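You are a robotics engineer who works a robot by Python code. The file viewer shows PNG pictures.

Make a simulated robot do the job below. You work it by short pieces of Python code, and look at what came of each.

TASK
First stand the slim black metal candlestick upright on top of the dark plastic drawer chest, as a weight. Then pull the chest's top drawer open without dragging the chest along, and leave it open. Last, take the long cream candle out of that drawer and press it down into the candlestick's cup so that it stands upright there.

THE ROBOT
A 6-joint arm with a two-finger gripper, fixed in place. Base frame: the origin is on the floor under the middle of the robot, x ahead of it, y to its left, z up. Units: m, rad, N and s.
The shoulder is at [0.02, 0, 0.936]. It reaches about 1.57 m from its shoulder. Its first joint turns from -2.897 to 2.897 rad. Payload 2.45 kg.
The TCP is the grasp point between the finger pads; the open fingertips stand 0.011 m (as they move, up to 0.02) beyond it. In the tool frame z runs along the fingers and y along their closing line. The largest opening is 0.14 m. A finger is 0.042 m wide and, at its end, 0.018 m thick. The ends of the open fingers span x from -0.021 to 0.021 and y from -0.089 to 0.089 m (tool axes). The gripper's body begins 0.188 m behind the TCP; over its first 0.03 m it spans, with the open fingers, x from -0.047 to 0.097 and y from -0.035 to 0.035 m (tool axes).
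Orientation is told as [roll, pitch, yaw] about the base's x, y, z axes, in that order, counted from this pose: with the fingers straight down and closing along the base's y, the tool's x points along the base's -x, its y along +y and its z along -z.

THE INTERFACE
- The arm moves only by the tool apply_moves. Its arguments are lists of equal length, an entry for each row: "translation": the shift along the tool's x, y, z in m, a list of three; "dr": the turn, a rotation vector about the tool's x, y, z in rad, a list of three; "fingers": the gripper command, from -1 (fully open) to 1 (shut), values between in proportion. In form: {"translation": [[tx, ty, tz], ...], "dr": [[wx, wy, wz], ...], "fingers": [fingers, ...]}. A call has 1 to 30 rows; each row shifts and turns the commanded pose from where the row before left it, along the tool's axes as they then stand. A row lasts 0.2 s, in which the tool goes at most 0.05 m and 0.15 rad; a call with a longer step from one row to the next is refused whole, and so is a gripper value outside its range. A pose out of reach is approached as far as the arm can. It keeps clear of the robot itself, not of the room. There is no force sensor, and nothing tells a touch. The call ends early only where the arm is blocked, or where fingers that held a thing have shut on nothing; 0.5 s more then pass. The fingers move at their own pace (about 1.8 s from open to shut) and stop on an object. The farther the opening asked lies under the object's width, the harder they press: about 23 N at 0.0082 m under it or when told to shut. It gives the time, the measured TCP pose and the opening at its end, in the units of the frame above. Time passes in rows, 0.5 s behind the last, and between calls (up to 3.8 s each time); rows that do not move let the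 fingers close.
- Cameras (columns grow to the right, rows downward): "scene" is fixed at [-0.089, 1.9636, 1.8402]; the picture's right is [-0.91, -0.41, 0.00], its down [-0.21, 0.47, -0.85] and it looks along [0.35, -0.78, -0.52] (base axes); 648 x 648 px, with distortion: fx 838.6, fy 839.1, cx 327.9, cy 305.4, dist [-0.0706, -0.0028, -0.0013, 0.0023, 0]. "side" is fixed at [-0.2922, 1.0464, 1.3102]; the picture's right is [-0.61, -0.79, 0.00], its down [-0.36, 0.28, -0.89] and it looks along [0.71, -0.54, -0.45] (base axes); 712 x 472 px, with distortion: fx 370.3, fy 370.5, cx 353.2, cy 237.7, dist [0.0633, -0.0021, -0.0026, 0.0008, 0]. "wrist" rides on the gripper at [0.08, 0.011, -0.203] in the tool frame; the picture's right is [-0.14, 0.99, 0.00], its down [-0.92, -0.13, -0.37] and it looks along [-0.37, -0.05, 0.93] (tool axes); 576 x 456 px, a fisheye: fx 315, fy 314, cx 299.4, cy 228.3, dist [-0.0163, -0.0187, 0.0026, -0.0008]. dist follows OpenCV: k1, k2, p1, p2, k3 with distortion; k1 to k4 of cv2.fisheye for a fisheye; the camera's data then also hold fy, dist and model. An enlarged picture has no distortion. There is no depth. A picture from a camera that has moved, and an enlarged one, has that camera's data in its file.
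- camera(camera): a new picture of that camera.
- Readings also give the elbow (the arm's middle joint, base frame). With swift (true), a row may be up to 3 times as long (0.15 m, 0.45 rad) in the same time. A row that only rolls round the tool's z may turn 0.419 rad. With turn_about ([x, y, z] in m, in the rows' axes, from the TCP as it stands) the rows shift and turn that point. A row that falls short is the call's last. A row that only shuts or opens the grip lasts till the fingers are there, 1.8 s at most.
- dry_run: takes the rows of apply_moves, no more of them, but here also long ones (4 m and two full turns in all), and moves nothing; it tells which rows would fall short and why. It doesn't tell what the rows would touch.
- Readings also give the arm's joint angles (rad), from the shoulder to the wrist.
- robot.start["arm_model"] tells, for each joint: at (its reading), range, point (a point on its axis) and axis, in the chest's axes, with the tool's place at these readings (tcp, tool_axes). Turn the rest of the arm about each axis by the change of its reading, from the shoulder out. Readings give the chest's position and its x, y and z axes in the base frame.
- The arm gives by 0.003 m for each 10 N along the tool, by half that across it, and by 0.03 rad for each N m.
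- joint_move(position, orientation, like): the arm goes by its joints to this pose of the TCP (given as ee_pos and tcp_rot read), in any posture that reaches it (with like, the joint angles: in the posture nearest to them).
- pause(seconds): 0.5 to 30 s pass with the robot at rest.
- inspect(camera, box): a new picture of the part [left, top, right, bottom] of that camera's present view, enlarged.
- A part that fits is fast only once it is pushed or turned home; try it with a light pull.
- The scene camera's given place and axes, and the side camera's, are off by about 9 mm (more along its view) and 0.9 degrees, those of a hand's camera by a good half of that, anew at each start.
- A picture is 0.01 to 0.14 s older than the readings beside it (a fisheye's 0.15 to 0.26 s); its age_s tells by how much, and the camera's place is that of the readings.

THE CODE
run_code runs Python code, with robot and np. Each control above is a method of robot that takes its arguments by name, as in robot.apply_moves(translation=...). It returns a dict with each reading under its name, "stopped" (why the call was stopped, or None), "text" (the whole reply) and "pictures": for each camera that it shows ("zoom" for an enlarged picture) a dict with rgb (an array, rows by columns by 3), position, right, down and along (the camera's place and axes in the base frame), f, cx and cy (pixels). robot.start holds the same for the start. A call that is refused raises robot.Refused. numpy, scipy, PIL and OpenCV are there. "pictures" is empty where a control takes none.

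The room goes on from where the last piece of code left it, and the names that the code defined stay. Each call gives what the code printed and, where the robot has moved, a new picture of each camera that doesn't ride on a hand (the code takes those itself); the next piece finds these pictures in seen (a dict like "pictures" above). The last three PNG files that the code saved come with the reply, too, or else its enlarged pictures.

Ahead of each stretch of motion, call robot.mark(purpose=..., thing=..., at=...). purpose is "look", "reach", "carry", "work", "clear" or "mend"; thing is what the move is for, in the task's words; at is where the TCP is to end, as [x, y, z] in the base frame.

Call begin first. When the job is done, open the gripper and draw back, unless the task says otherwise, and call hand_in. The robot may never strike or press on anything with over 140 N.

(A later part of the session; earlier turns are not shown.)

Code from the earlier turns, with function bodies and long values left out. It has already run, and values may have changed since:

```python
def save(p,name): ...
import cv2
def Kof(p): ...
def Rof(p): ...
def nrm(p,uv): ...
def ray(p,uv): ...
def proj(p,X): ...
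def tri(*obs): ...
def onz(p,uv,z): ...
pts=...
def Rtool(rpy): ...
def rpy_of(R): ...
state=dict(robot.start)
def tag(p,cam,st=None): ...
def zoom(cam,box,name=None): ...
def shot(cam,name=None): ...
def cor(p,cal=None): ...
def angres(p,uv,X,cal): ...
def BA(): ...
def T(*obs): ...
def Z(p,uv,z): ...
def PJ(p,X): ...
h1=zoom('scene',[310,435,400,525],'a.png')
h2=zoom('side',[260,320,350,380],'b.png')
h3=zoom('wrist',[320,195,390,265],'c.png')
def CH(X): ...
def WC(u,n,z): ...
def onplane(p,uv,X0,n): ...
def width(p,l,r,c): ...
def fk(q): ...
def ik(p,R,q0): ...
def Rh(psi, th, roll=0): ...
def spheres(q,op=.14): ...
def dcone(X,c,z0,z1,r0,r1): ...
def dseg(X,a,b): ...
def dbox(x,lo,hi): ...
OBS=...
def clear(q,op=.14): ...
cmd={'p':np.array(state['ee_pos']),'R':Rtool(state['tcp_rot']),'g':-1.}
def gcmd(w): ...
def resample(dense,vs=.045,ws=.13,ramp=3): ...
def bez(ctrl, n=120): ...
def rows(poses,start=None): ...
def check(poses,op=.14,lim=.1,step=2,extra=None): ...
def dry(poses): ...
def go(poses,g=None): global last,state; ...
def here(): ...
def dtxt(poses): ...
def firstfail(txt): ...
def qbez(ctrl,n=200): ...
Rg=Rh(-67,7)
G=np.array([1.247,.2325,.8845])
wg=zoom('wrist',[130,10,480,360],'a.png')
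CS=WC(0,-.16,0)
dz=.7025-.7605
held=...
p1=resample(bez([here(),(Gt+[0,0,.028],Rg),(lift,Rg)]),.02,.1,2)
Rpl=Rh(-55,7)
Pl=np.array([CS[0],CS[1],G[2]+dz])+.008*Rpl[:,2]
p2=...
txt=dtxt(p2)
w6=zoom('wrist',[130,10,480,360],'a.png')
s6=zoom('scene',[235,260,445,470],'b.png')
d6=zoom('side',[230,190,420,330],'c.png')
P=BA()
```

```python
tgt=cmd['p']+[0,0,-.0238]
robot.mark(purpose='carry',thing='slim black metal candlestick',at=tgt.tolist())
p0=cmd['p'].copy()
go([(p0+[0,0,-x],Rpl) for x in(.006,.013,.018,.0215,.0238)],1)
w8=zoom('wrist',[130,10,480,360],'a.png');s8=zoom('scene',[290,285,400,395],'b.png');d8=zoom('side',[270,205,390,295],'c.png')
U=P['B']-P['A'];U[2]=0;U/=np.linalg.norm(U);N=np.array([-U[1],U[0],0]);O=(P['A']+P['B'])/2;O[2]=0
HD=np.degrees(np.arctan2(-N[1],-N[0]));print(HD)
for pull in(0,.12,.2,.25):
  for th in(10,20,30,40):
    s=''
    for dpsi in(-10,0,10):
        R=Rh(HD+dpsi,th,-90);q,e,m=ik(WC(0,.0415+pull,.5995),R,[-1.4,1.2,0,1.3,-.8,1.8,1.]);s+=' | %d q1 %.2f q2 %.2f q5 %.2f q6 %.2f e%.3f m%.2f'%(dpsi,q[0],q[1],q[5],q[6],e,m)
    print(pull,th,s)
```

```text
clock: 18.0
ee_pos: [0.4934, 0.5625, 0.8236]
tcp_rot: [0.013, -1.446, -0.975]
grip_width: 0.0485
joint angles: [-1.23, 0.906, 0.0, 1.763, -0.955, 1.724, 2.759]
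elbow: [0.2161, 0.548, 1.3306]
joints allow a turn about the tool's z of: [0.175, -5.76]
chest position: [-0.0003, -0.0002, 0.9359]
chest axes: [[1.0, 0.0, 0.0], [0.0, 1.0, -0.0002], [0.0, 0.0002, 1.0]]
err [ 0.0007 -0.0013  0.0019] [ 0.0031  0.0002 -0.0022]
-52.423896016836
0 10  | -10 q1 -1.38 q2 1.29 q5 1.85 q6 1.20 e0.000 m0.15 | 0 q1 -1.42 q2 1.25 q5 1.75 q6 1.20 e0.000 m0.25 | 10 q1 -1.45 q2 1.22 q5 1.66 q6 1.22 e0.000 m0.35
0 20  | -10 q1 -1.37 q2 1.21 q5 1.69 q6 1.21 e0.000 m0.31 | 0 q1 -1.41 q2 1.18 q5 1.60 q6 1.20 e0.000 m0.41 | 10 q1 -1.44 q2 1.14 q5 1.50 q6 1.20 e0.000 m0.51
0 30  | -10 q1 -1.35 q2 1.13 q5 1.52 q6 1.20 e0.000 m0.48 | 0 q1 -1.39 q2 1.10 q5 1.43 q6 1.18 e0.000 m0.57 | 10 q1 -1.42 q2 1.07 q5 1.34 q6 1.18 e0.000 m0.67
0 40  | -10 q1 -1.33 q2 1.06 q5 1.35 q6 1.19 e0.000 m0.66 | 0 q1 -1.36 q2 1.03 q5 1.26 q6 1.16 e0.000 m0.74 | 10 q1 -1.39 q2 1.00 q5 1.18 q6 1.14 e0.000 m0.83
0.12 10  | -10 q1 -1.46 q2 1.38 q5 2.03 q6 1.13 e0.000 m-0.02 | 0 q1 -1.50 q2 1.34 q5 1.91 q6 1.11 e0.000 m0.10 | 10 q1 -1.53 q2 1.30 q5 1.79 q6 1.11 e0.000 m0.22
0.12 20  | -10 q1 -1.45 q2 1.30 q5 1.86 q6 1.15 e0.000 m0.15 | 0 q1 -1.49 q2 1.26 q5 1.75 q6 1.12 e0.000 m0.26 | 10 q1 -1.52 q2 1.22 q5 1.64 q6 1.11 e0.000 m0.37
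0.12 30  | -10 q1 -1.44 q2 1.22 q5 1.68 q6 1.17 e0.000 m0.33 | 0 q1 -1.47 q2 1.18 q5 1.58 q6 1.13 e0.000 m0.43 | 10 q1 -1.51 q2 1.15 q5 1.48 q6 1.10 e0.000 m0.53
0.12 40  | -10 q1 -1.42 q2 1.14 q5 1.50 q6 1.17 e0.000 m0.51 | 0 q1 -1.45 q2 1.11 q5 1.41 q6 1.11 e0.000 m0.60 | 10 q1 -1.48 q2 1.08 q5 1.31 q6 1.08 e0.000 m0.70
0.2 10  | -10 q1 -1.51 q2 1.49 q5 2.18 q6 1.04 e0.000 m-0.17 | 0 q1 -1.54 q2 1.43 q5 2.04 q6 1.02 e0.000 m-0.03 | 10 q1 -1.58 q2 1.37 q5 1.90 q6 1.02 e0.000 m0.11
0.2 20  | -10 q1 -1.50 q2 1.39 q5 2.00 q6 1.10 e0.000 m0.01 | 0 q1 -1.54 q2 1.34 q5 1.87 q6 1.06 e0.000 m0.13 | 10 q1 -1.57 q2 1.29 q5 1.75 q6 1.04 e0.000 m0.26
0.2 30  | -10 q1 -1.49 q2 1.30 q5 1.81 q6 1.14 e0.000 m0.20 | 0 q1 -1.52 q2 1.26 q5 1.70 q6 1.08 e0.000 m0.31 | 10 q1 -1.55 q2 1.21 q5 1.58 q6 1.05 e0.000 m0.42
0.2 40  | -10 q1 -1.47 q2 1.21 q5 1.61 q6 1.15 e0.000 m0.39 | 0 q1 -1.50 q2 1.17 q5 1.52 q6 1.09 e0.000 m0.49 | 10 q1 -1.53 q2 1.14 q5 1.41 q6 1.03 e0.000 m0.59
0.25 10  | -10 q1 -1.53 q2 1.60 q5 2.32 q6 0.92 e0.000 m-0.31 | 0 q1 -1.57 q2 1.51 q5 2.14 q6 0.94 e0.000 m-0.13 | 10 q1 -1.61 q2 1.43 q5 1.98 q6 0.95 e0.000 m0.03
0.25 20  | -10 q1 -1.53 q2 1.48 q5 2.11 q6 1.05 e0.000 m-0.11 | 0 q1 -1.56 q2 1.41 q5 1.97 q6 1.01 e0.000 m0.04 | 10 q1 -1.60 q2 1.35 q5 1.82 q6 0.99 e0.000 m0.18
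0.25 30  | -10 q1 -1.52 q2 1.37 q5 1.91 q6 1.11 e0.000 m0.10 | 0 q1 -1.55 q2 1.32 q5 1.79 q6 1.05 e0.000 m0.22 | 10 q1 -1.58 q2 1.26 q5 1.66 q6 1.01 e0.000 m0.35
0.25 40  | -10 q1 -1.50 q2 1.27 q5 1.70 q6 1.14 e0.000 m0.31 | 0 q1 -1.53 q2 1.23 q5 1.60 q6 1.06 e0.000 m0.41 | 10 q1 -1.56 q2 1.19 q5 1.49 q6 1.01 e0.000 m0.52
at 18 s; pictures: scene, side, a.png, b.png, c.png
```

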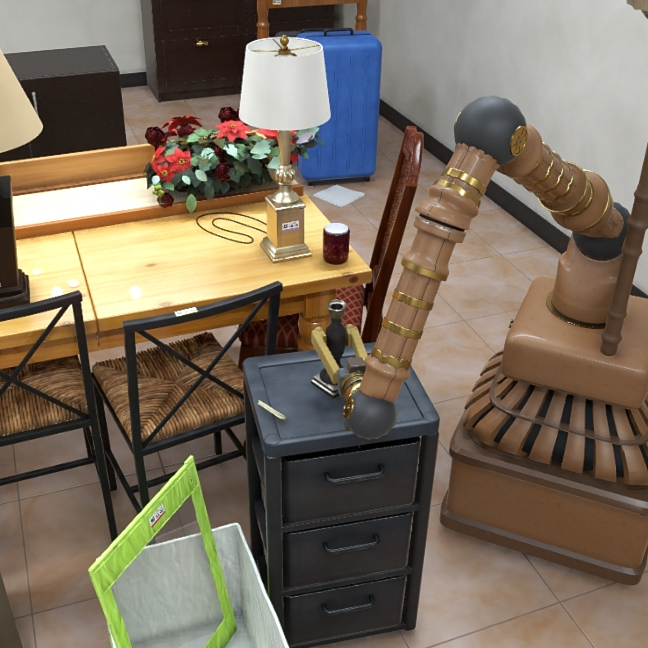

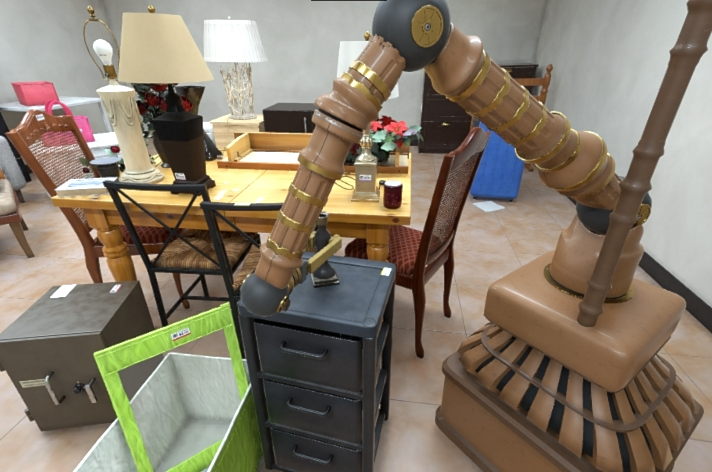

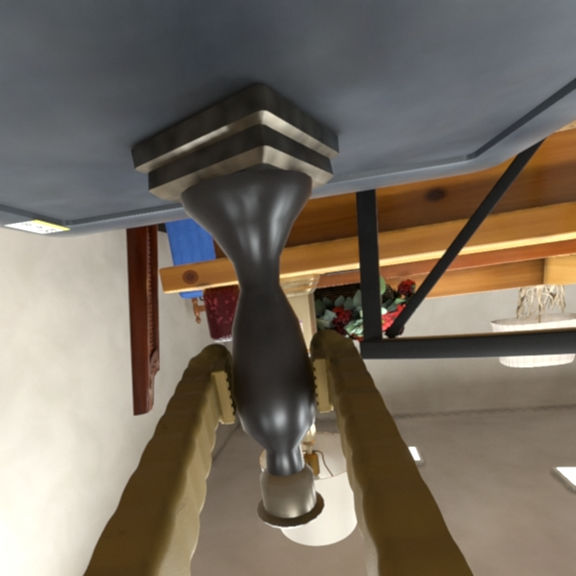

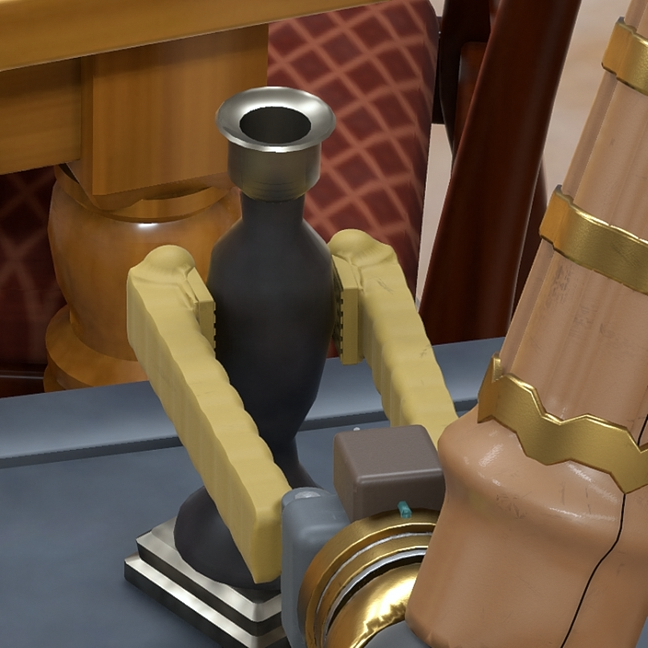

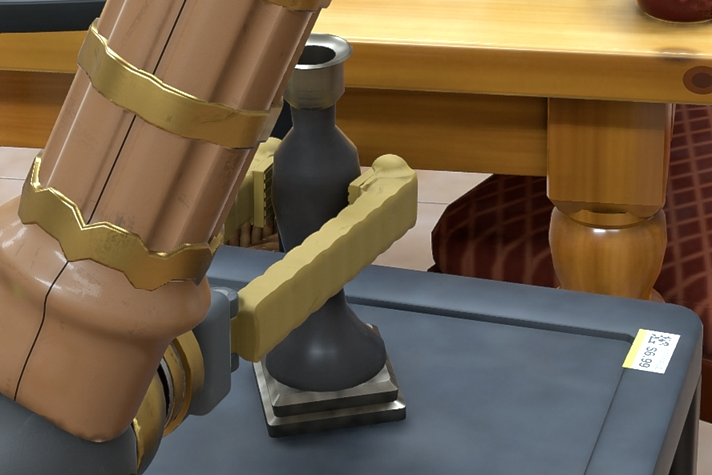

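```python
def TL(X,p): return p['Rt'].T@(X-p['tcp'])
print('pad rear top L',TL(T((s8,(214,303)),(d8,(265,172)))[0],s8),'R',TL(T((s8,(343,290)),(d8,(348,188)))[0],s8))
yt=s8['Rt'][:,1]
for uv in[(417,172),(417,222),(255,320),(255,362)]: print('outer',TL(onplane(d8,uv,s8['tcp']-yt*.045,yt),s8))
for uv in[(343,290),(343,364),(330,258)]: print('pad',TL(onplane(s8,uv,s8['tcp']-yt*.0245,yt),s8))
hl=T((h1,(118,275)),(h2,(193,175)),(h3,(409,417)));hr=T((h1,(503,214)),(h2,(524,239)),(h3,(227,240)));zz=(hl[0][2]+hr[0][2])/2
print(CH(hl[0]),CH(hr[0]),[CH(Z(p,uv,zz))[1].round(4) for p,uv in[(h1,(200,330)),(h1,(470,287)),(h2,(220,244)),(h2,(440,288)),(h3,(310,235)),(h3,(420,341))]])
CSX=np.array([.4876,.5703])
OBS['stick']=lambda X:min(dcone(X,CSX,.76,.91,.025,.025),dcone(X,CSX,.7,.75,.055,.03))
Rd=Rh(HD-4,27,-90);Hb=WC(.004,.0412,zz)
preH=Hb-.07*Rd[:,2]
p3=resample(bez([here(),(cmd['p']-.17*Rpl[:,2],Rpl),(WC(.01,.15,.86),Rh(HD-4,15,-45)),(WC(.01,.19,.70),Rh(HD-4,25,-85)),(preH,Rd)]),.04,.14,2.5)
print(len(p3));check(p3,.085,.08,1);dry(p3)
print(dtxt([p3[6],p3[10],p3[14],p3[-1],(Hb,Rd)]+[(Hb+N*x,Rd) for x in np.arange(.02,.29,.02)]))
```

```text
pad rear top L [-0.014   0.0238 -0.0254] R [-0.0138 -0.024  -0.0266]
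outer [-0.0087 -0.045   0.0205]
outer [ 0.021  -0.045   0.0223]
outer [-0.0121 -0.045  -0.1915]
outer [ 0.0082 -0.045  -0.1919]
pad [-0.0135 -0.0245 -0.0244]
pad [ 0.0164 -0.0245 -0.0255]
pad [-0.0156 -0.0245 -0.0018]
[0.06   0.0138 0.599 ] [-0.06    0.0132  0.5991] [np.float64(0.0413), np.float64(0.041), np.float64(0.0417), np.float64(0.0414), np.float64(0.0396), np.float64(0.041)]
16
0 [0.484 0.577 0.824] [-1.25  0.91  1.74 -0.94  1.74  2.75] dq0.02 e0.000 m0.26 [('chest', 0.049, 'cam'), ('stick', 0.005, 'fing')] 
1 [0.466 0.602 0.827] [-1.27  0.92  1.7  -0.92  1.77  2.71] dq0.04 e0.000 m0.24 [('chest', 0.072, 'cam'), ('stick', 0.017, 'fing')] 
2 [0.443 0.634 0.831] [-1.31  0.93  1.64 -0.9   1.8   2.63] dq0.07 e0.000 m0.21 [('stick', 0.046, 'fing')] 
3 [0.42  0.666 0.833] [-1.34  0.95  1.59 -0.87  1.82  2.53] dq0.10 e0.000 m0.19 [] 
4 [0.397 0.698 0.831] [-1.37  0.96  1.53 -0.85  1.84  2.4 ] dq0.13 e0.000 m0.17 [] 
5 [0.375 0.728 0.826] [-1.4   0.98  1.47 -0.82  1.85  2.25] dq0.15 e0.000 m0.15 [] 
6 [0.358 0.752 0.818] [-1.42  1.    1.42 -0.8   1.86  2.1 ] dq0.15 e0.000 m0.15 [('chest', 0.076, 'fing')] 
7 [0.343 0.771 0.807] [-1.43  1.02  1.37 -0.78  1.86  1.96] dq0.14 e0.000 m0.15 [('chest', 0.079, 'fing')] 
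8 [0.331 0.787 0.793] [-1.45  1.04  1.34 -0.75  1.85  1.82] dq0.14 e0.000 m0.16 [] 
9 [0.321 0.8   0.776] [-1.45  1.06  1.31 -0.73  1.84  1.69] dq0.13 e0.000 m0.17 [] 
10 [0.314 0.81  0.756] [-1.46  1.08  1.28 -0.71  1.82  1.56] dq0.13 e0.000 m0.19 [] 
11 [0.31  0.816 0.732] [-1.46  1.1   1.26 -0.68  1.79  1.43] dq0.13 e0.000 m0.22 [] 
12 [0.309 0.817 0.703] [-1.46  1.12  1.26 -0.66  1.75  1.31] dq0.12 e0.000 m0.25 [] 
13 [0.315 0.808 0.667] [-1.44  1.14  1.28 -0.64  1.7   1.2 ] dq0.11 e0.000 m0.31 [('chest', 0.066, 'fing')] 
14 [0.326 0.794 0.642] [-1.43  1.15  1.31 -0.64  1.64  1.15] dq0.05 e0.000 m0.36 [('chest', 0.047, 'fing')] 
15 [0.333 0.784 0.631] [-1.42  1.15  1.33 -0.64  1.62  1.14] dq0.03 e0.000 m0.39 [('chest', 0.035, 'fing')] 
every row is in reach
would fall short: row 19 (row 19: the arm would meet the robot's body; short by 0.021 m and 0.0 rad; no clear posture reaches the last pose from here; it does with the tool turned by [0.227, 0.14, 0.0] rad about the base axes)
at 18 s; pictures: scene, side
```

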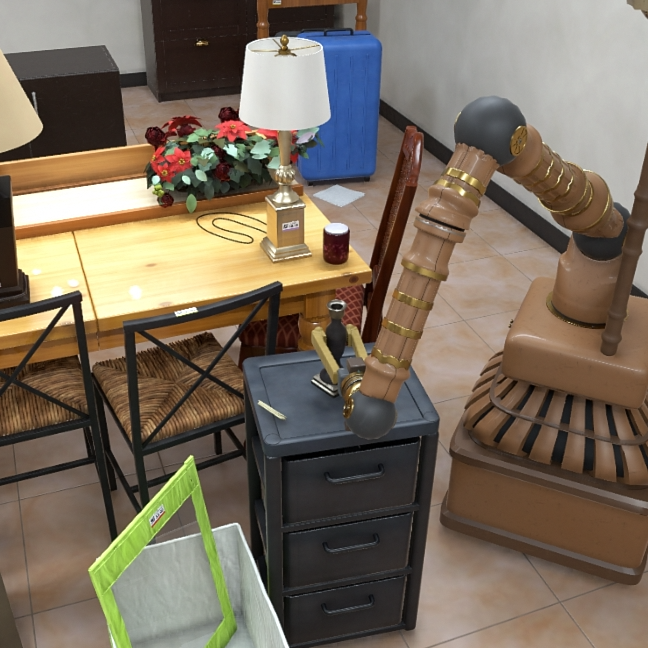

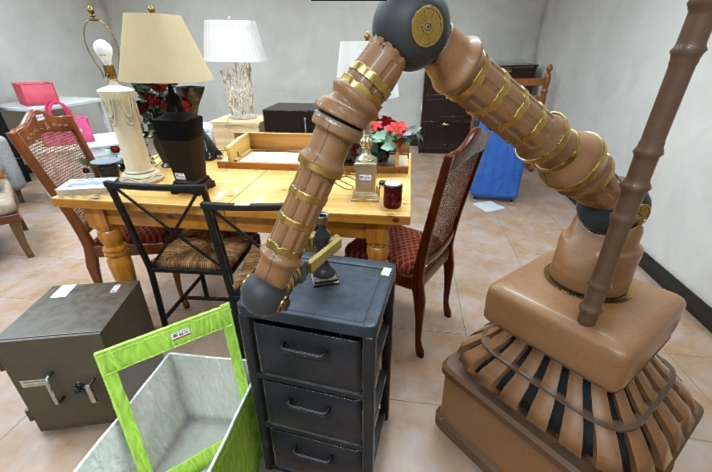

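```python
Rd=Rh(HD-2,22,-90);preH=Hb-.065*Rd[:,2]
p3=resample(bez([here(),(cmd['p']-.17*Rpl[:,2],Rpl),(WC(.01,.14,.86),Rh(HD-2,14,-45)),(WC(.01,.18,.68),Rh(HD-2,21,-85)),(preH,Rd)]),.04,.14,2.5)
txt=dtxt(p3);assert 'every row' in txt,txt
robot.mark(purpose='clear',thing='slim black metal candlestick',at=p3[2][0].tolist())
go([here()],gcmd(.085))
robot.mark(purpose='reach',thing="chest's top drawer",at=Hb.tolist())
go(p3,[gcmd(.085)]*4+[gcmd(.036)]*(len(p3)-4))
w9=zoom('wrist',[150,70,450,370],'a.png');s9=zoom('scene',[235,290,475,530],'b.png');d9=zoom('side',[200,290,380,420],'c.png')
for p in(w9,s9,d9): print(PJ(p,[WC(.06,.0135,zz),WC(-.06,.0135,zz),WC(.04,.0412,zz),WC(-.04,.0412,zz),p['tcp']]))
```

```text
clock: 19.2
ee_pos: [0.4936, 0.564, 0.8212]
tcp_rot: [0.006, -1.452, -0.969]
grip_width: 0.0848
joint angles: [-1.23, 0.908, 0.0, 1.761, -0.956, 1.726, 2.759]
elbow: [0.2142, 0.5467, 1.3265]
joints allow a turn about the tool's z of: [0.175, -5.76]
chest position: [-0.0003, -0.0002, 0.9359]
chest axes: [[1.0, 0.0, -0.0001], [0.0, 1.0, -0.0002], [0.0001, 0.0002, 1.0]]
err [ 0.0009  0.0002 -0.0005] [-0.0024 -0.0025 -0.0031]
clock: 22.9
ee_pos: [0.3305, 0.7815, 0.6239]
tcp_rot: [-1.191, -0.002, 0.62]
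grip_width: 0.0363
joint angles: [-1.436, 1.183, 0.0, 1.323, -0.696, 1.674, 1.15]
elbow: [0.1073, 0.6605, 1.1558]
joints allow a turn about the tool's z of: [1.745, -4.014]
chest position: [-0.0003, -0.0002, 0.9359]
chest axes: [[1.0, 0.0, 0.0], [0.0, 1.0, -0.0002], [0.0, 0.0002, 1.0]]
err [-0.0015  0.0001  0.0005] [-0.0022 -0.0041 -0.0009]
[[280.6757 341.7176]
 [249.1538 147.3051]
 [292.6273 326.4144]
 [271.4324 186.2805]
 [282.0425 310.6423]]
[[246.6777 493.0504]
 [391.5463 470.6406]
 [279.6913 513.2035]
 [377.4231 497.8463]
 [345.0547 537.3605]]
[[334.0377 191.6046]
 [488.2574 221.9897]
 [343.3325 223.0921]
 [448.3522 244.3762]
 [350.0512 269.727 ]]
at 23 s; pictures: scene, side, a.png, b.png, c.png
```

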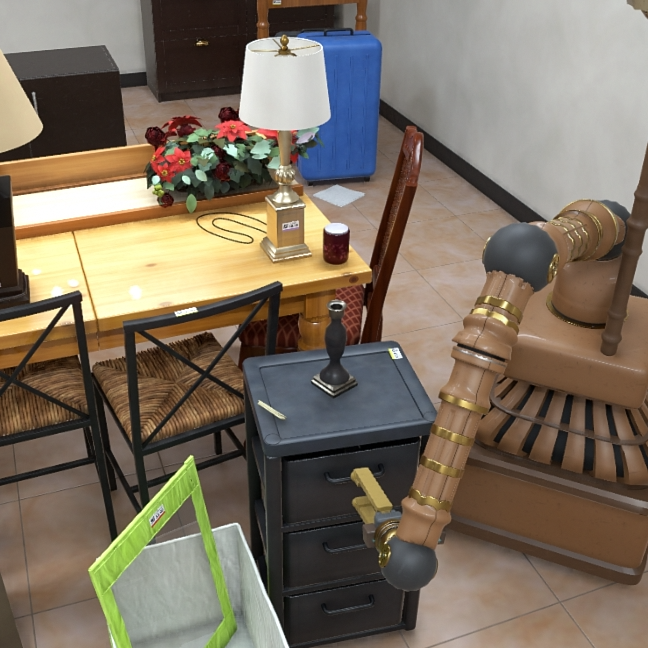

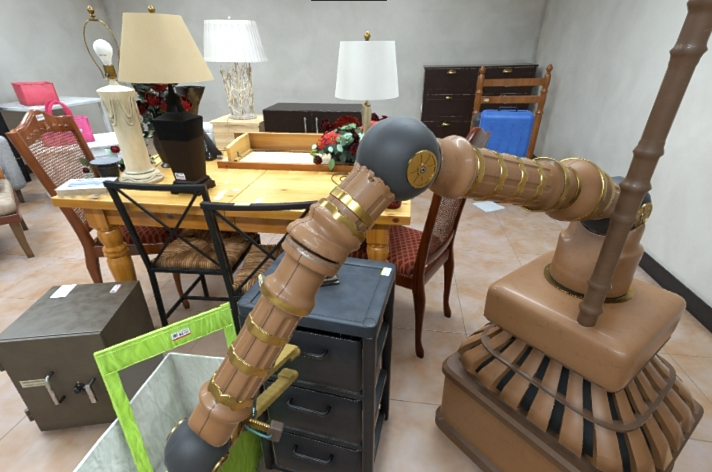

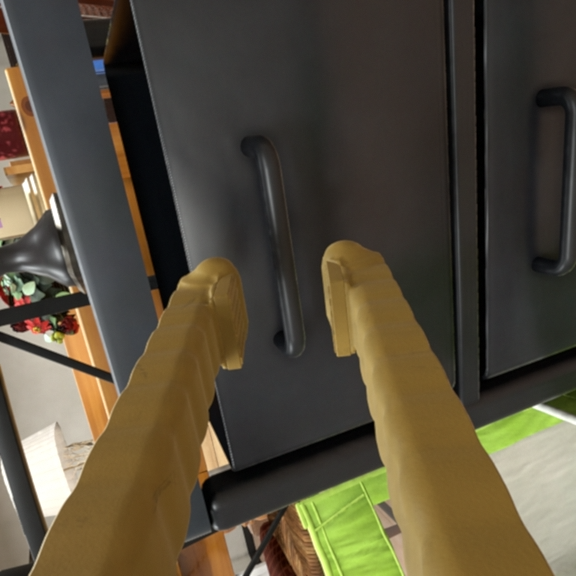

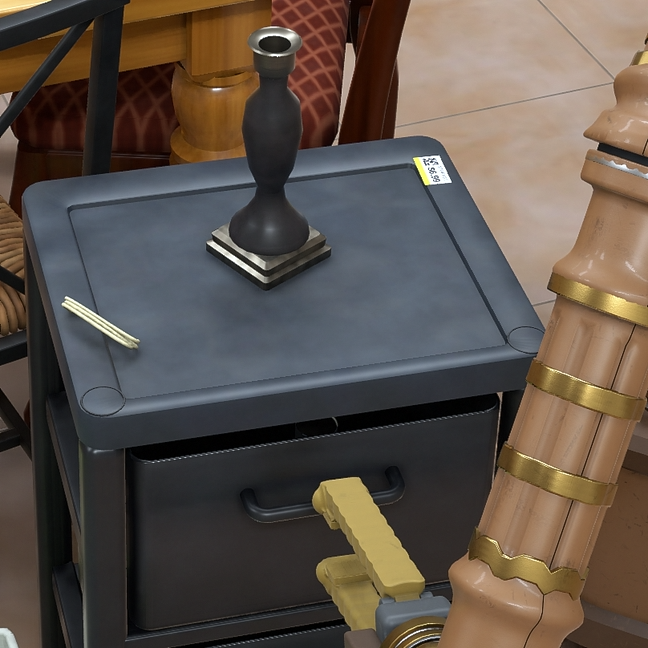

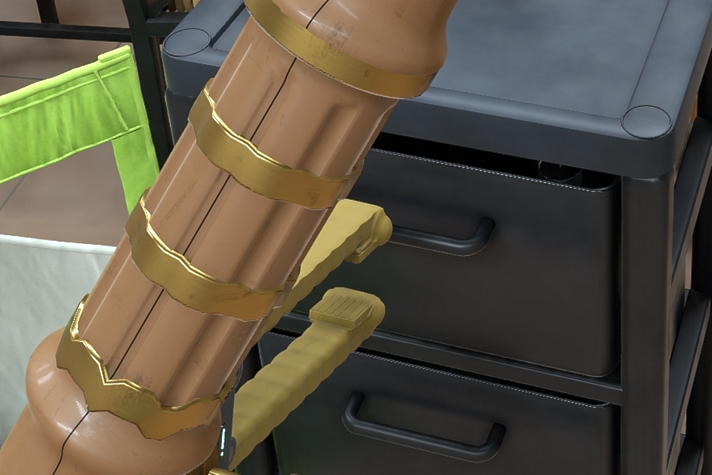

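```python
ref=zoom('scene',[235,290,405,460]);refd=zoom('side',[330,250,420,340])
def shift(a,b,box):
    l,t,r,bb=box;A=cv2.cvtColor(np.asarray(a['rgb']).astype(np.uint8),cv2.COLOR_RGB2GRAY);B=cv2.cvtColor(np.asarray(b['rgb']).astype(np.uint8),cv2.COLOR_RGB2GRAY)
    m=cv2.matchTemplate(B,A[t:bb,l:r],cv2.TM_CCOEFF_NORMED);_,mx,_,loc=cv2.minMaxLoc(m);return (loc[0]-l,loc[1]-t,round(mx,2))
def chestshift():
    a=zoom('scene',[235,290,405,460]);out=[]
    for X in(P['D'],P['B'],P['C'],[*CSX,.908]):
        u,v=PJ(ref,X).round().astype(int);out.append(shift(ref,a,(max(u-30,0),max(v-30,0),u+30,v+30)))
    print('chest shift px (0.6 mm each)',out);return a
Hg=Hb-.0005*Rd[:,2]
p4=resample(bez([here(),(Hg,Rd)]),.02,.1,2.5)
robot.mark(purpose='reach',thing="chest's top drawer",at=Hg.tolist())
go(p4+[p4[-1]],[gcmd(.026)]*len(p4)+[1])
w10=zoom('wrist',[210,130,390,310],'a.png');s10=zoom('scene',[310,435,400,525],'b.png');d10=zoom('side',[260,320,350,380],'c.png');_=chestshift()
```

```text
clock: 25.4
ee_pos: [0.3646, 0.7317, 0.5996]
tcp_rot: [-1.192, 0.006, 0.625]
grip_width: 0.0088
joint angles: [-1.395, 1.169, 0.0, 1.431, -0.728, 1.59, 1.187]
elbow: [0.134, 0.6546, 1.1641]
joints allow a turn about the tool's z of: [1.745, -4.189]
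chest position: [-0.0003, -0.0002, 0.9359]
chest axes: [[1.0, 0.0, 0.0], [0.0, 1.0, -0.0002], [0.0, 0.0002, 1.0]]
err [-0.0022 -0.0011  0.0004] [-0.0077  0.0019  0.0041]
chest shift px (0.6 mm each) [(np.int64(0), np.int64(0), 1.0), (np.int64(0), np.int64(0), 1.0), (np.int64(0), np.int64(0), 1.0), (np.int64(0), np.int64(0), 1.0)]
at 25 s; pictures: scene, side, a.png, b.png, c.png
```

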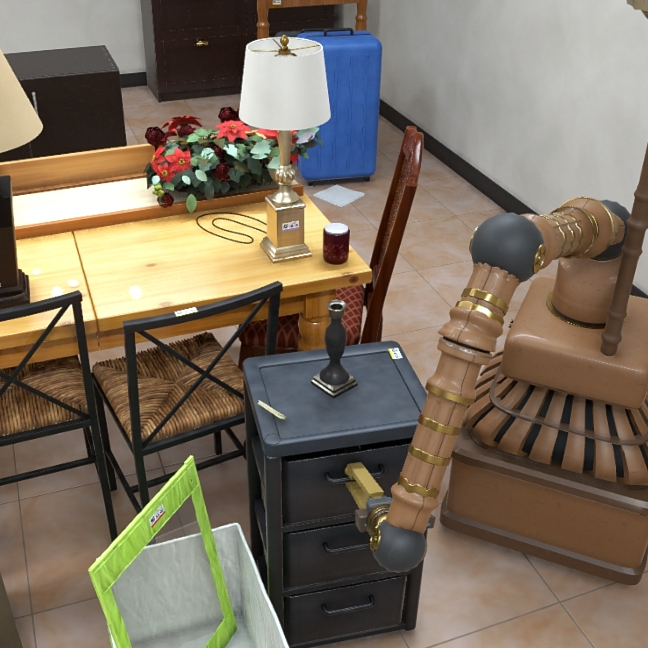

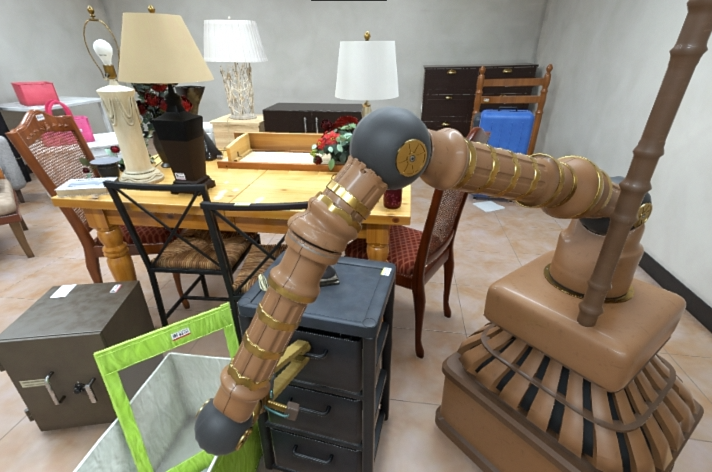

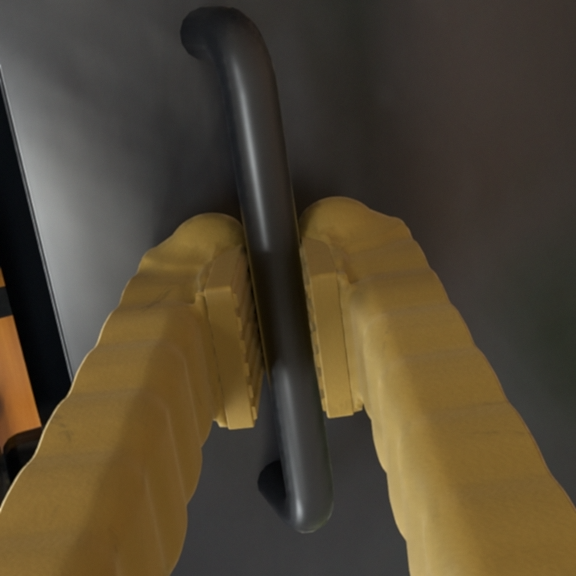

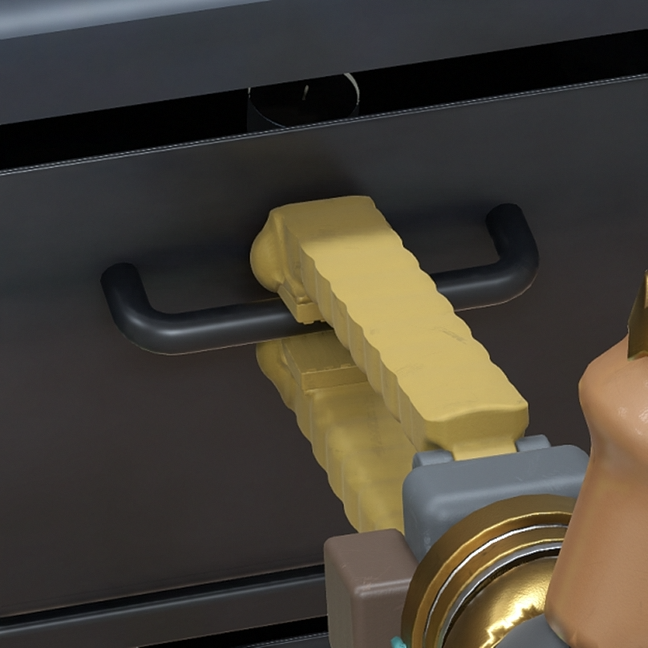

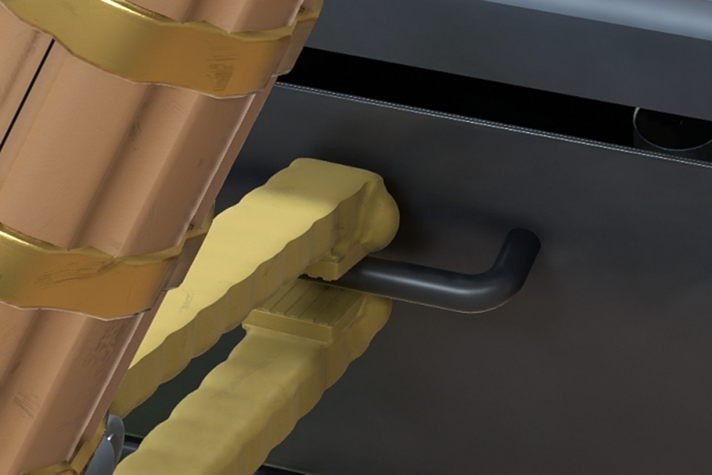

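```python
robot.mark(purpose='work',thing="chest's top drawer",at=(Hg+N*.14).tolist())
go([(Hg+N*x,Rd) for x in(.002,.005,.008,.012,.016)],1)
a=chestshift();save(a,'a.png');s11=zoom('scene',[310,435,400,525],'b.png');d11=zoom('side',[260,320,350,380],'c.png')
```

```text
clock: 26.8
ee_pos: [0.356, 0.744, 0.6004]
tcp_rot: [-1.193, 0.008, 0.623]
grip_width: 0.0082
joint angles: [-1.407, 1.18, 0.0, 1.4, -0.717, 1.609, 1.176]
elbow: [0.128, 0.6556, 1.1574]
joints allow a turn about the tool's z of: [1.745, -4.189]
chest position: [-0.0003, -0.0002, 0.9359]
chest axes: [[1.0, 0.0, 0.0], [0.0, 1.0, -0.0002], [0.0, 0.0002, 1.0]]
err [-0.0011 -0.0014  0.0012] [-0.0097  0.0029  0.0021]
chest shift px (0.6 mm each) [(np.int64(0), np.int64(0), 1.0), (np.int64(0), np.int64(0), 1.0), (np.int64(0), np.int64(0), 1.0), (np.int64(0), np.int64(0), 1.0)]
at 27 s; pictures: scene, side, a.png, b.png, c.png
```

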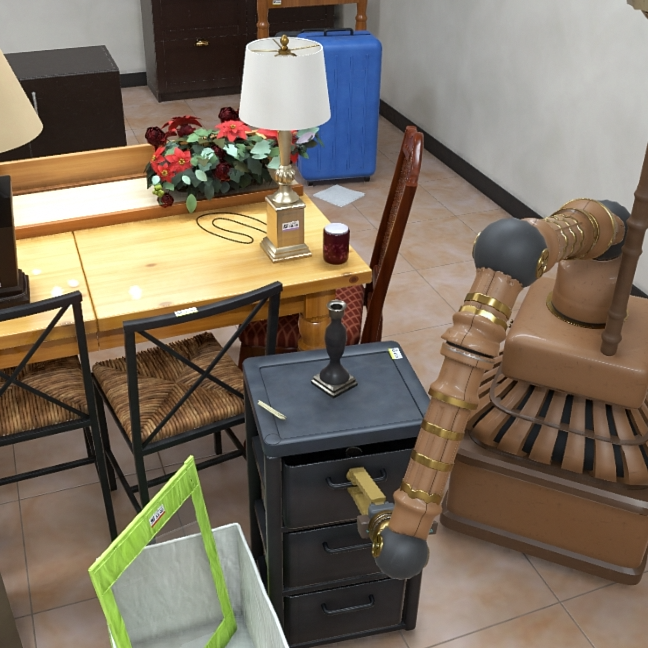

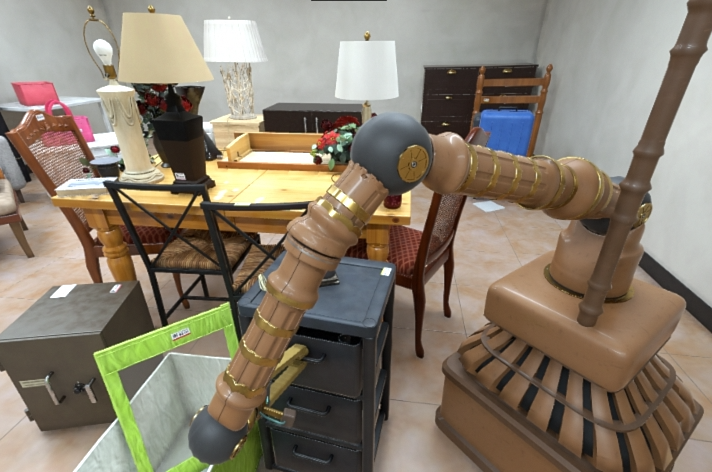

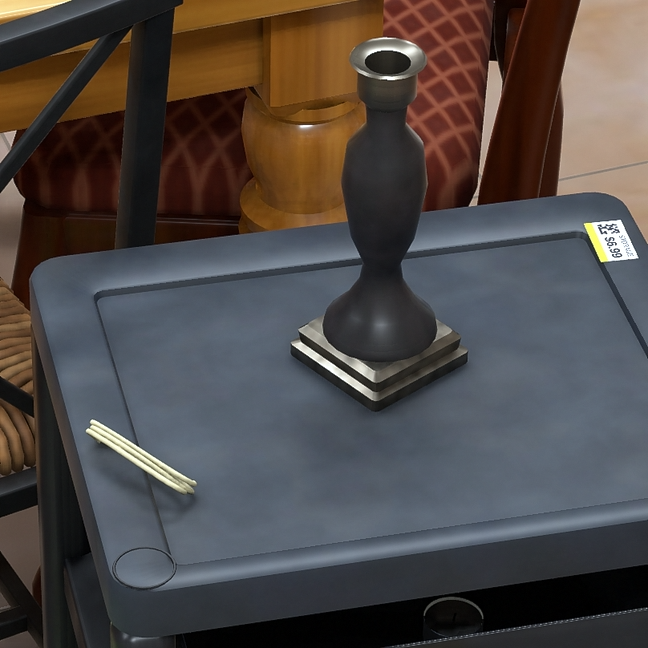

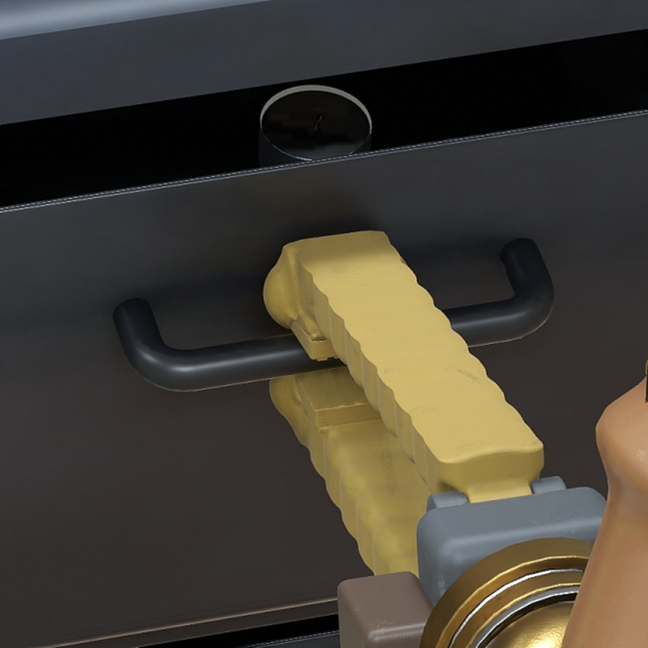

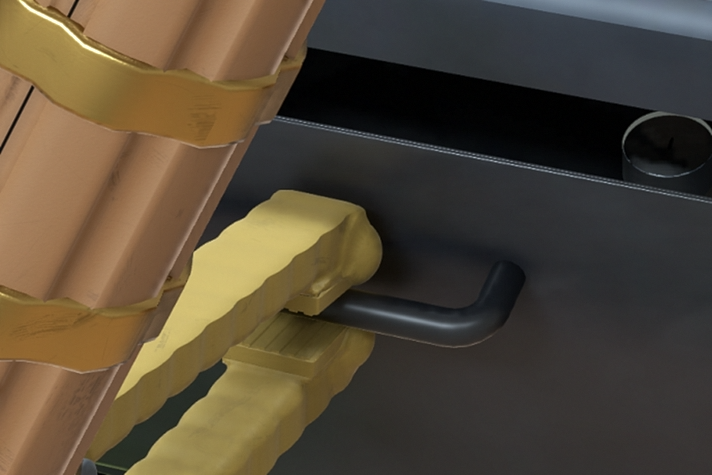

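```python
robot.mark(purpose='work',thing="chest's top drawer",at=(Hg+N*.14).tolist())
p5=resample(bez([here(),(Hg+N*.14,Rd)]),.008,.1,3);print(len(p5))
go(p5,1)
a=chestshift();s12=zoom('scene',[265,410,465,610],'a.png');d12=zoom('side',[190,300,400,440],'b.png');w12=shot('wrist','c.png')
```

```text
18
clock: 30.8
ee_pos: [0.2794, 0.8439, 0.6008]
tcp_rot: [-1.191, 0.009, 0.623]
grip_width: 0.0082
joint angles: [-1.491, 1.274, 0.0, 1.131, -0.656, 1.773, 1.105]
elbow: [0.0775, 0.6816, 1.0924]
joints allow a turn about the tool's z of: [1.745, -4.014]
chest position: [-0.0003, -0.0002, 0.9359]
chest axes: [[1.0, 0.0, 0.0], [0.0, 1.0, -0.0002], [0.0, 0.0002, 1.0]]
err [-0.0021  0.0002  0.0016] [-0.0086  0.0049  0.0021]
chest shift px (0.6 mm each) [(np.int64(0), np.int64(0), 1.0), (np.int64(0), np.int64(0), 1.0), (np.int64(0), np.int64(0), 1.0), (np.int64(0), np.int64(0), 1.0)]
at 31 s; pictures: scene, side, a.png, b.png, c.png
```

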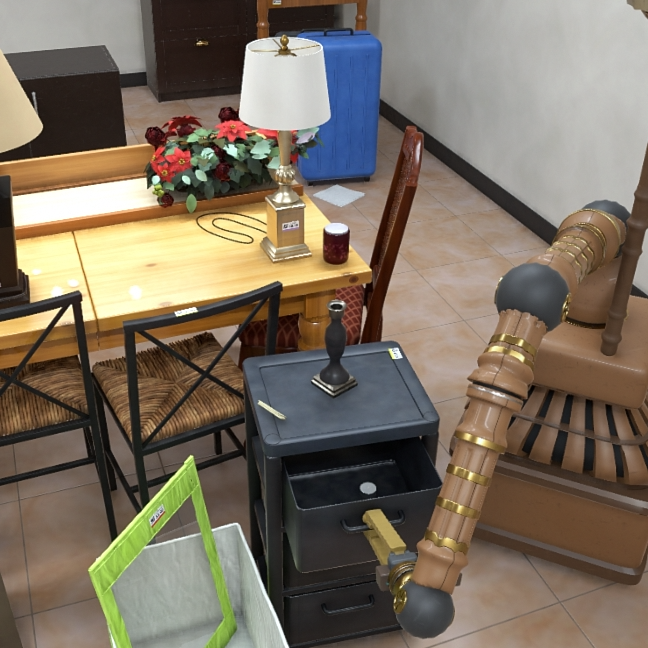

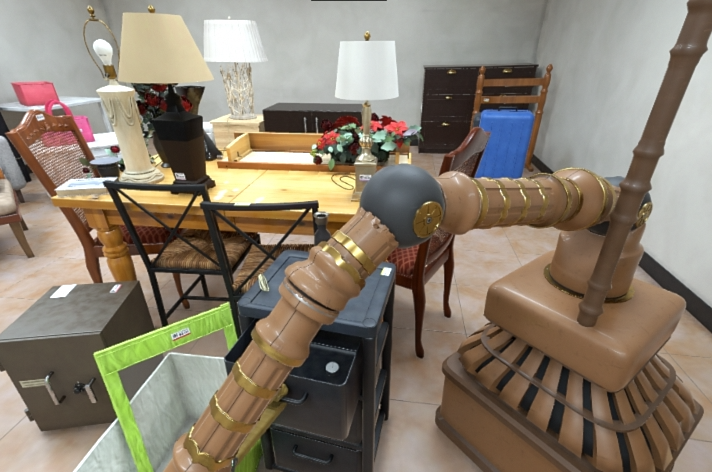

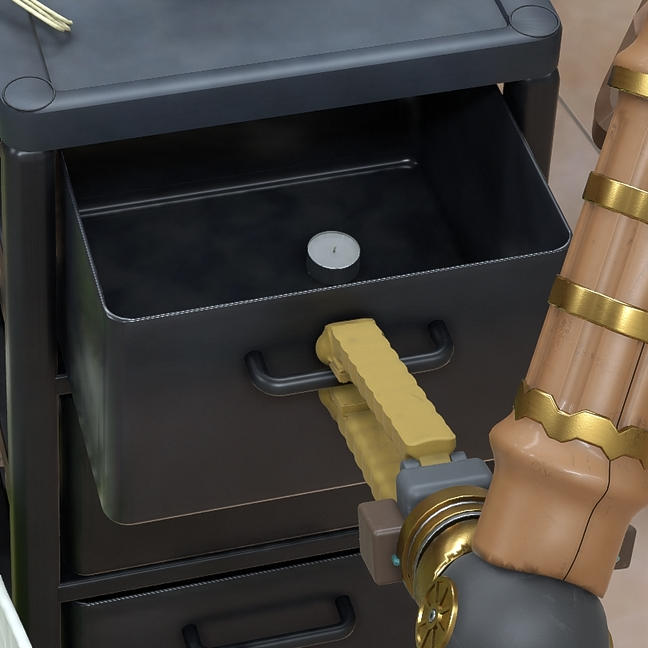

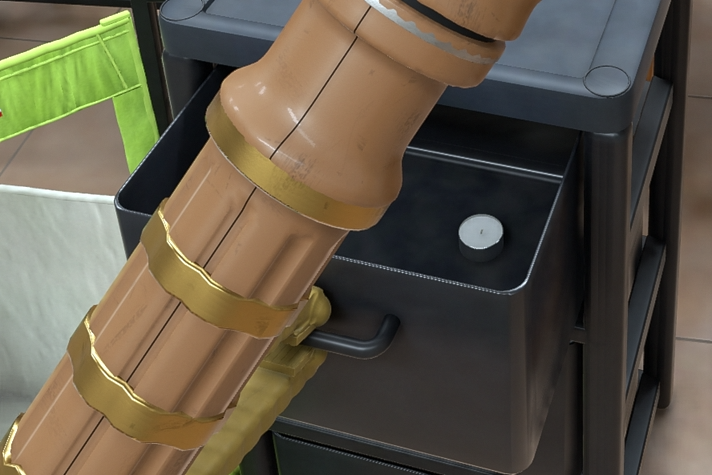

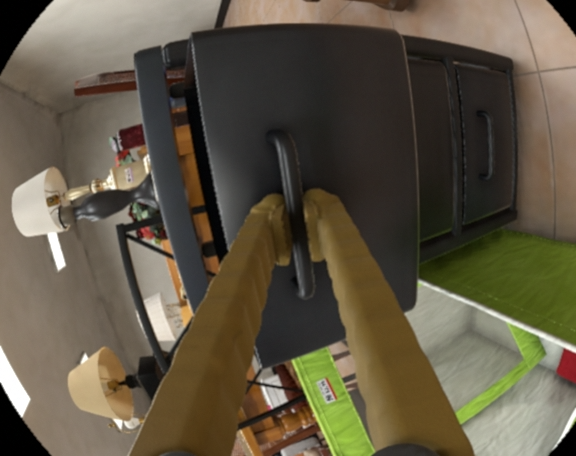

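```python
print('rear corner',CH(T((s12,(415,162)),(d12,(564,178)))[0]),'tea',CH(T((s12,(333,248)),(d12,(481,230)))[0]))
def moved():
    a=zoom('scene',[235,290,405,460]);m=0
    for X in(P['D'],P['B'],P['C']):
        u,v=PJ(ref,X).round().astype(int);s=shift(ref,a,(max(u-30,0),max(v-30,0),u+30,v+30));m=max(m,abs(s[0]),abs(s[1]))
    return m
robot.mark(purpose='work',thing="chest's top drawer",at=(Hg+N*.186).tolist())
for seg in([.144,.151,.159,.166,.170],[.174,.179,.183,.186]):
    go([(Hg+N*x,Rd) for x in seg],1);pull=seg[-1]
    m=moved();lag=(np.array(state['ee_pos'])-cmd['p'])@N;print(pull,'moved',m,'lag',lag)
    if m>0 or lag<-.003: break
a=chestshift();s13=zoom('scene',[265,420,465,620],'a.png');d13=zoom('side',[190,300,400,440],'b.png')
```

```text
rear corner [-0.1204 -0.0682  0.5303] tea [-0.054  -0.0418  0.482 ]
clock: 32.2
ee_pos: [0.2618, 0.8658, 0.6003]
tcp_rot: [-1.191, 0.009, 0.623]
grip_width: 0.0082
joint angles: [-1.508, 1.302, 0.0, 1.054, -0.648, 1.819, 1.084]
elbow: [0.0635, 0.686, 1.077]
joints allow a turn about the tool's z of: [1.92, -4.014]
chest position: [-0.0003, -0.0002, 0.9359]
chest axes: [[1.0, 0.0, 0.0], [0.0, 1.0, -0.0002], [0.0, 0.0002, 1.0]]
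err [-0.0014 -0.0017  0.0011] [-0.0086  0.0049  0.0021]
0.17 moved 0 lag -0.0005176885608880668
clock: 33.3
ee_pos: [0.2512, 0.8805, 0.5993]
tcp_rot: [-1.191, 0.009, 0.623]
grip_width: 0.0082
joint angles: [-1.518, 1.321, 0.0, 1.005, -0.644, 1.848, 1.072]
elbow: [0.0538, 0.6866, 1.0642]
joints allow a turn about the tool's z of: [1.92, -4.014]
chest position: [-0.0003, -0.0002, 0.9359]
chest axes: [[1.0, 0.0, 0.0], [0.0, 1.0, -0.0002], [0.0, 0.0002, 1.0]]
err [-0.0022  0.0003  0.0001] [-0.0086  0.0049  0.0021]
0.186 moved 0 lag 0.0015967444451573478
chest shift px (0.6 mm each) [(np.int64(0), np.int64(0), 1.0), (np.int64(0), np.int64(0), 1.0), (np.int64(0), np.int64(0), 1.0), (np.int64(0), np.int64(0), 1.0)]
at 33 s; pictures: scene, side, a.png, b.png
```

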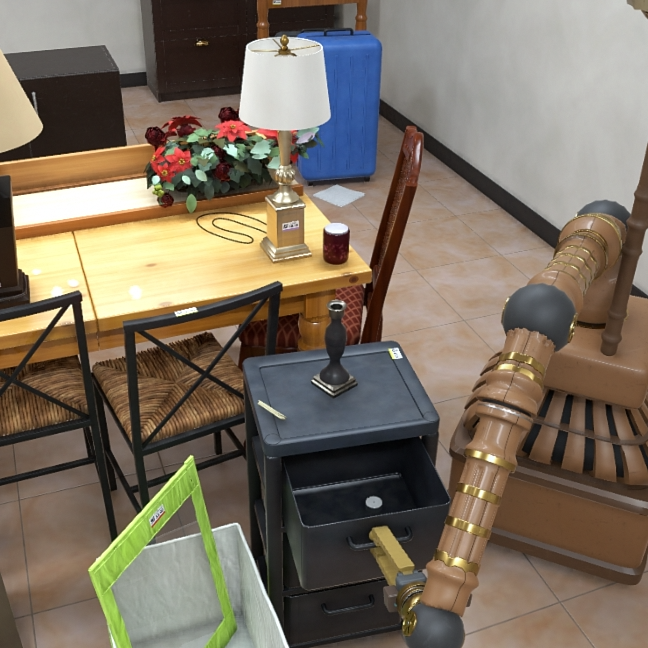

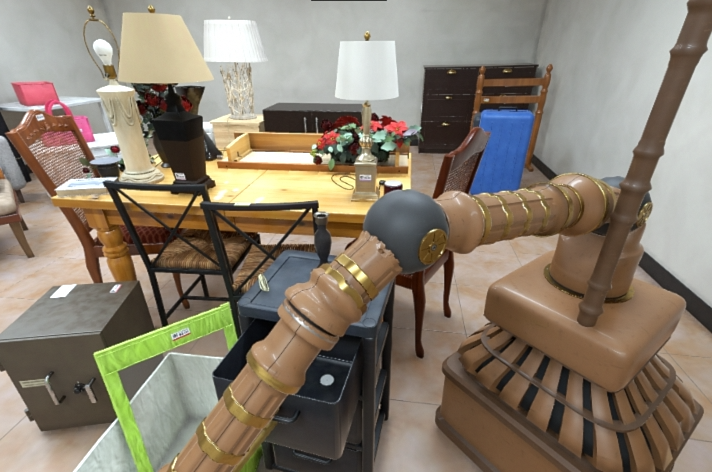

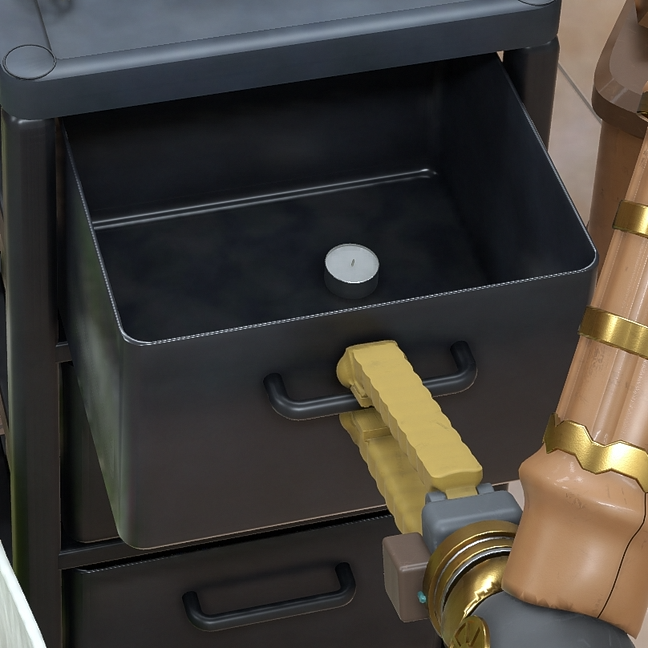

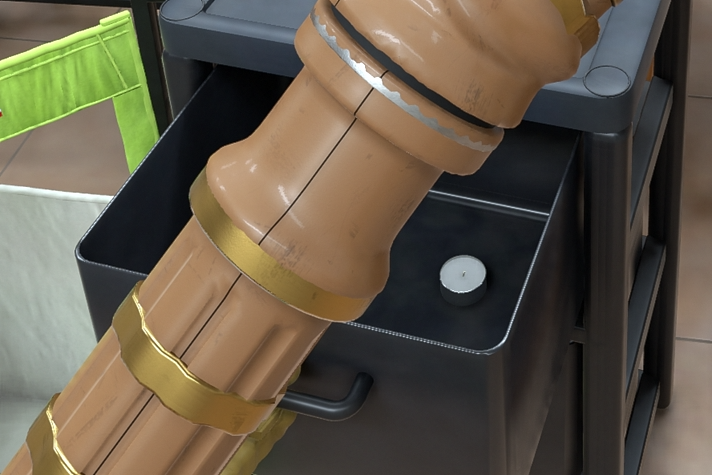

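```python
print('visible floor up to',CH(Z(d13,(420,335),.467)),CH(Z(s13,(300,315),.467)),'rear',CH(Z(s13,(430,172),.47)))
NF=.0135+pull
OBS['front']=lambda X:min(dbox(CH(X),[-.15,NF-.003,.465],[.15,NF,.652]),dseg(CH(X),[-.06,NF+.028,.6],[.06,NF+.028,.6])-.006)
OBS['sides']=lambda X:min(dbox(CH(X),[-.152,-.1,.465],[-.145,NF,.652]),dbox(CH(X),[.145,-.1,.465],[.152,NF,.652]))
Rv=Rh(HD,90,-90);above=WC(0,.125,.70)
p6=resample(bez([here(),(cmd['p']-.085*Rd[:,2],Rh(HD-2,25,-90)),(WC(0,.29,.73),Rh(HD-1,55,-90)),(WC(0,.14,.77),Rh(HD,85,-90)),(above,Rv)]),.035,.13,2.5)
print(len(p6));check(p6,.04,.06,1);txt=dtxt(p6);assert 'every row' in txt,txt
robot.mark(purpose='clear',thing="chest's top drawer",at=p6[2][0].tolist())
go([(cmd['p']-.002*Rd[:,2],Rd)][:0]+[here()],gcmd(.024))
robot.mark(purpose='reach',thing='long cream candle',at=above.tolist())
go(p6,[gcmd(.026)]*2+[gcmd(.05)]*(len(p6)-2))
w14=zoom('wrist',[150,70,450,370],'a.png');s14=zoom('scene',[265,420,465,620],'b.png');d14=zoom('side',[190,300,400,440],'c.png');_=chestshift()
```

```text
visible floor up to [-0.0364  0.061   0.467 ] [-0.0097  0.0315  0.467 ] rear [-0.1408 -0.0824  0.47  ]
12
0 [0.246 0.89  0.605] [-1.52  1.32  0.98 -0.64  1.85  1.07] dq0.03 e0.000 m0.15 [('front', 0.004, 'fing')] 
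1 [0.234 0.906 0.623] [-1.53  1.3   0.97 -0.61  1.83  1.06] dq0.03 e0.000 m0.18 [('front', 0.017, 'fing')] 
2 [0.228 0.913 0.649] [-1.52  1.22  1.03 -0.55  1.73  1.06] dq0.10 e0.000 m0.27 [('front', 0.035, 'fing')] 
3 [0.229 0.911 0.67 ] [-1.51  1.13  1.13 -0.5   1.61  1.05] dq0.12 e0.000 m0.40 [('front', 0.041, 'fing')] 
4 [0.234 0.903 0.689] [-1.49  1.05  1.23 -0.46  1.48  1.04] dq0.13 e0.000 m0.53 [('front', 0.045, 'fing')] 
5 [0.243 0.891 0.705] [-1.46  0.96  1.33 -0.41  1.34  1.02] dq0.14 e0.000 m0.67 [('front', 0.05, 'fing')] 
6 [0.253 0.876 0.718] [-1.43  0.89  1.44 -0.36  1.2   0.98] dq0.14 e0.000 m0.81 [('front', 0.051, 'fing')] 
7 [0.266 0.858 0.727] [-1.38  0.82  1.54 -0.3   1.06  0.92] dq0.14 e0.000 m0.95 [('front', 0.05, 'fing')] 
8 [0.281 0.839 0.732] [-1.34  0.76  1.64 -0.23  0.92  0.84] dq0.14 e0.000 m0.93 [('front', 0.052, 'fing')] 
9 [0.297 0.817 0.729] [-1.28  0.71  1.73 -0.13  0.77  0.72] dq0.14 e0.000 m0.83 [('front', 0.053, 'fing')] 
10 [0.31  0.8   0.712] [-1.23  0.7   1.8  -0.03  0.66  0.6 ] dq0.12 e0.000 m0.77 [('chest', 0.056, 'fing'), ('front', 0.049, 'fing')] 
11 [0.313 0.796 0.7  ] [-1.22  0.7   1.82  0.    0.62  0.56] dq0.04 e0.000 m0.75 [('chest', 0.051, 'fing'), ('front', 0.042, 'fing')] 
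clock: 34.1
ee_pos: [0.2522, 0.8804, 0.5996]
tcp_rot: [-1.192, 0.001, 0.623]
grip_width: 0.0237
joint angles: [-1.518, 1.323, 0.0, 1.004, -0.648, 1.848, 1.077]
elbow: [0.056, 0.6885, 1.0605]
joints allow a turn about the tool's z of: [1.92, -4.014]
chest position: [-0.0003, -0.0002, 0.9359]
chest axes: [[1.0, 0.0, 0.0], [0.0, 1.0, -0.0002], [0.0, 0.0002, 1.0]]
err [-0.0012  0.0002  0.0004] [-0.0048 -0.0022  0.0021]
clock: 37.0
ee_pos: [0.3101, 0.7945, 0.6989]
tcp_rot: [-0.002, -0.004, 0.656]
grip_width: 0.0497
joint angles: [-1.22, 0.702, 0.0, 1.822, -0.003, 0.618, 0.565]
elbow: [0.1907, 0.461, 1.4388]
joints allow a turn about the tool's z of: [2.443, -3.491]
chest position: [-0.0003, -0.0002, 0.9359]
chest axes: [[1.0, 0.0, -0.0001], [0.0, 1.0, -0.0002], [0.0001, 0.0002, 1.0]]
err [-0.0027 -0.0019 -0.0011] [ 0.0009 -0.0044  0.0002]
chest shift px (0.6 mm each) [(np.int64(-50), np.int64(-86), 0.56), (np.int64(0), np.int64(0), 1.0), (np.int64(0), np.int64(0), 1.0), (np.int64(0), np.int64(0), 1.0)]
at 37 s; pictures: scene, side, a.png, b.png, c.png
```

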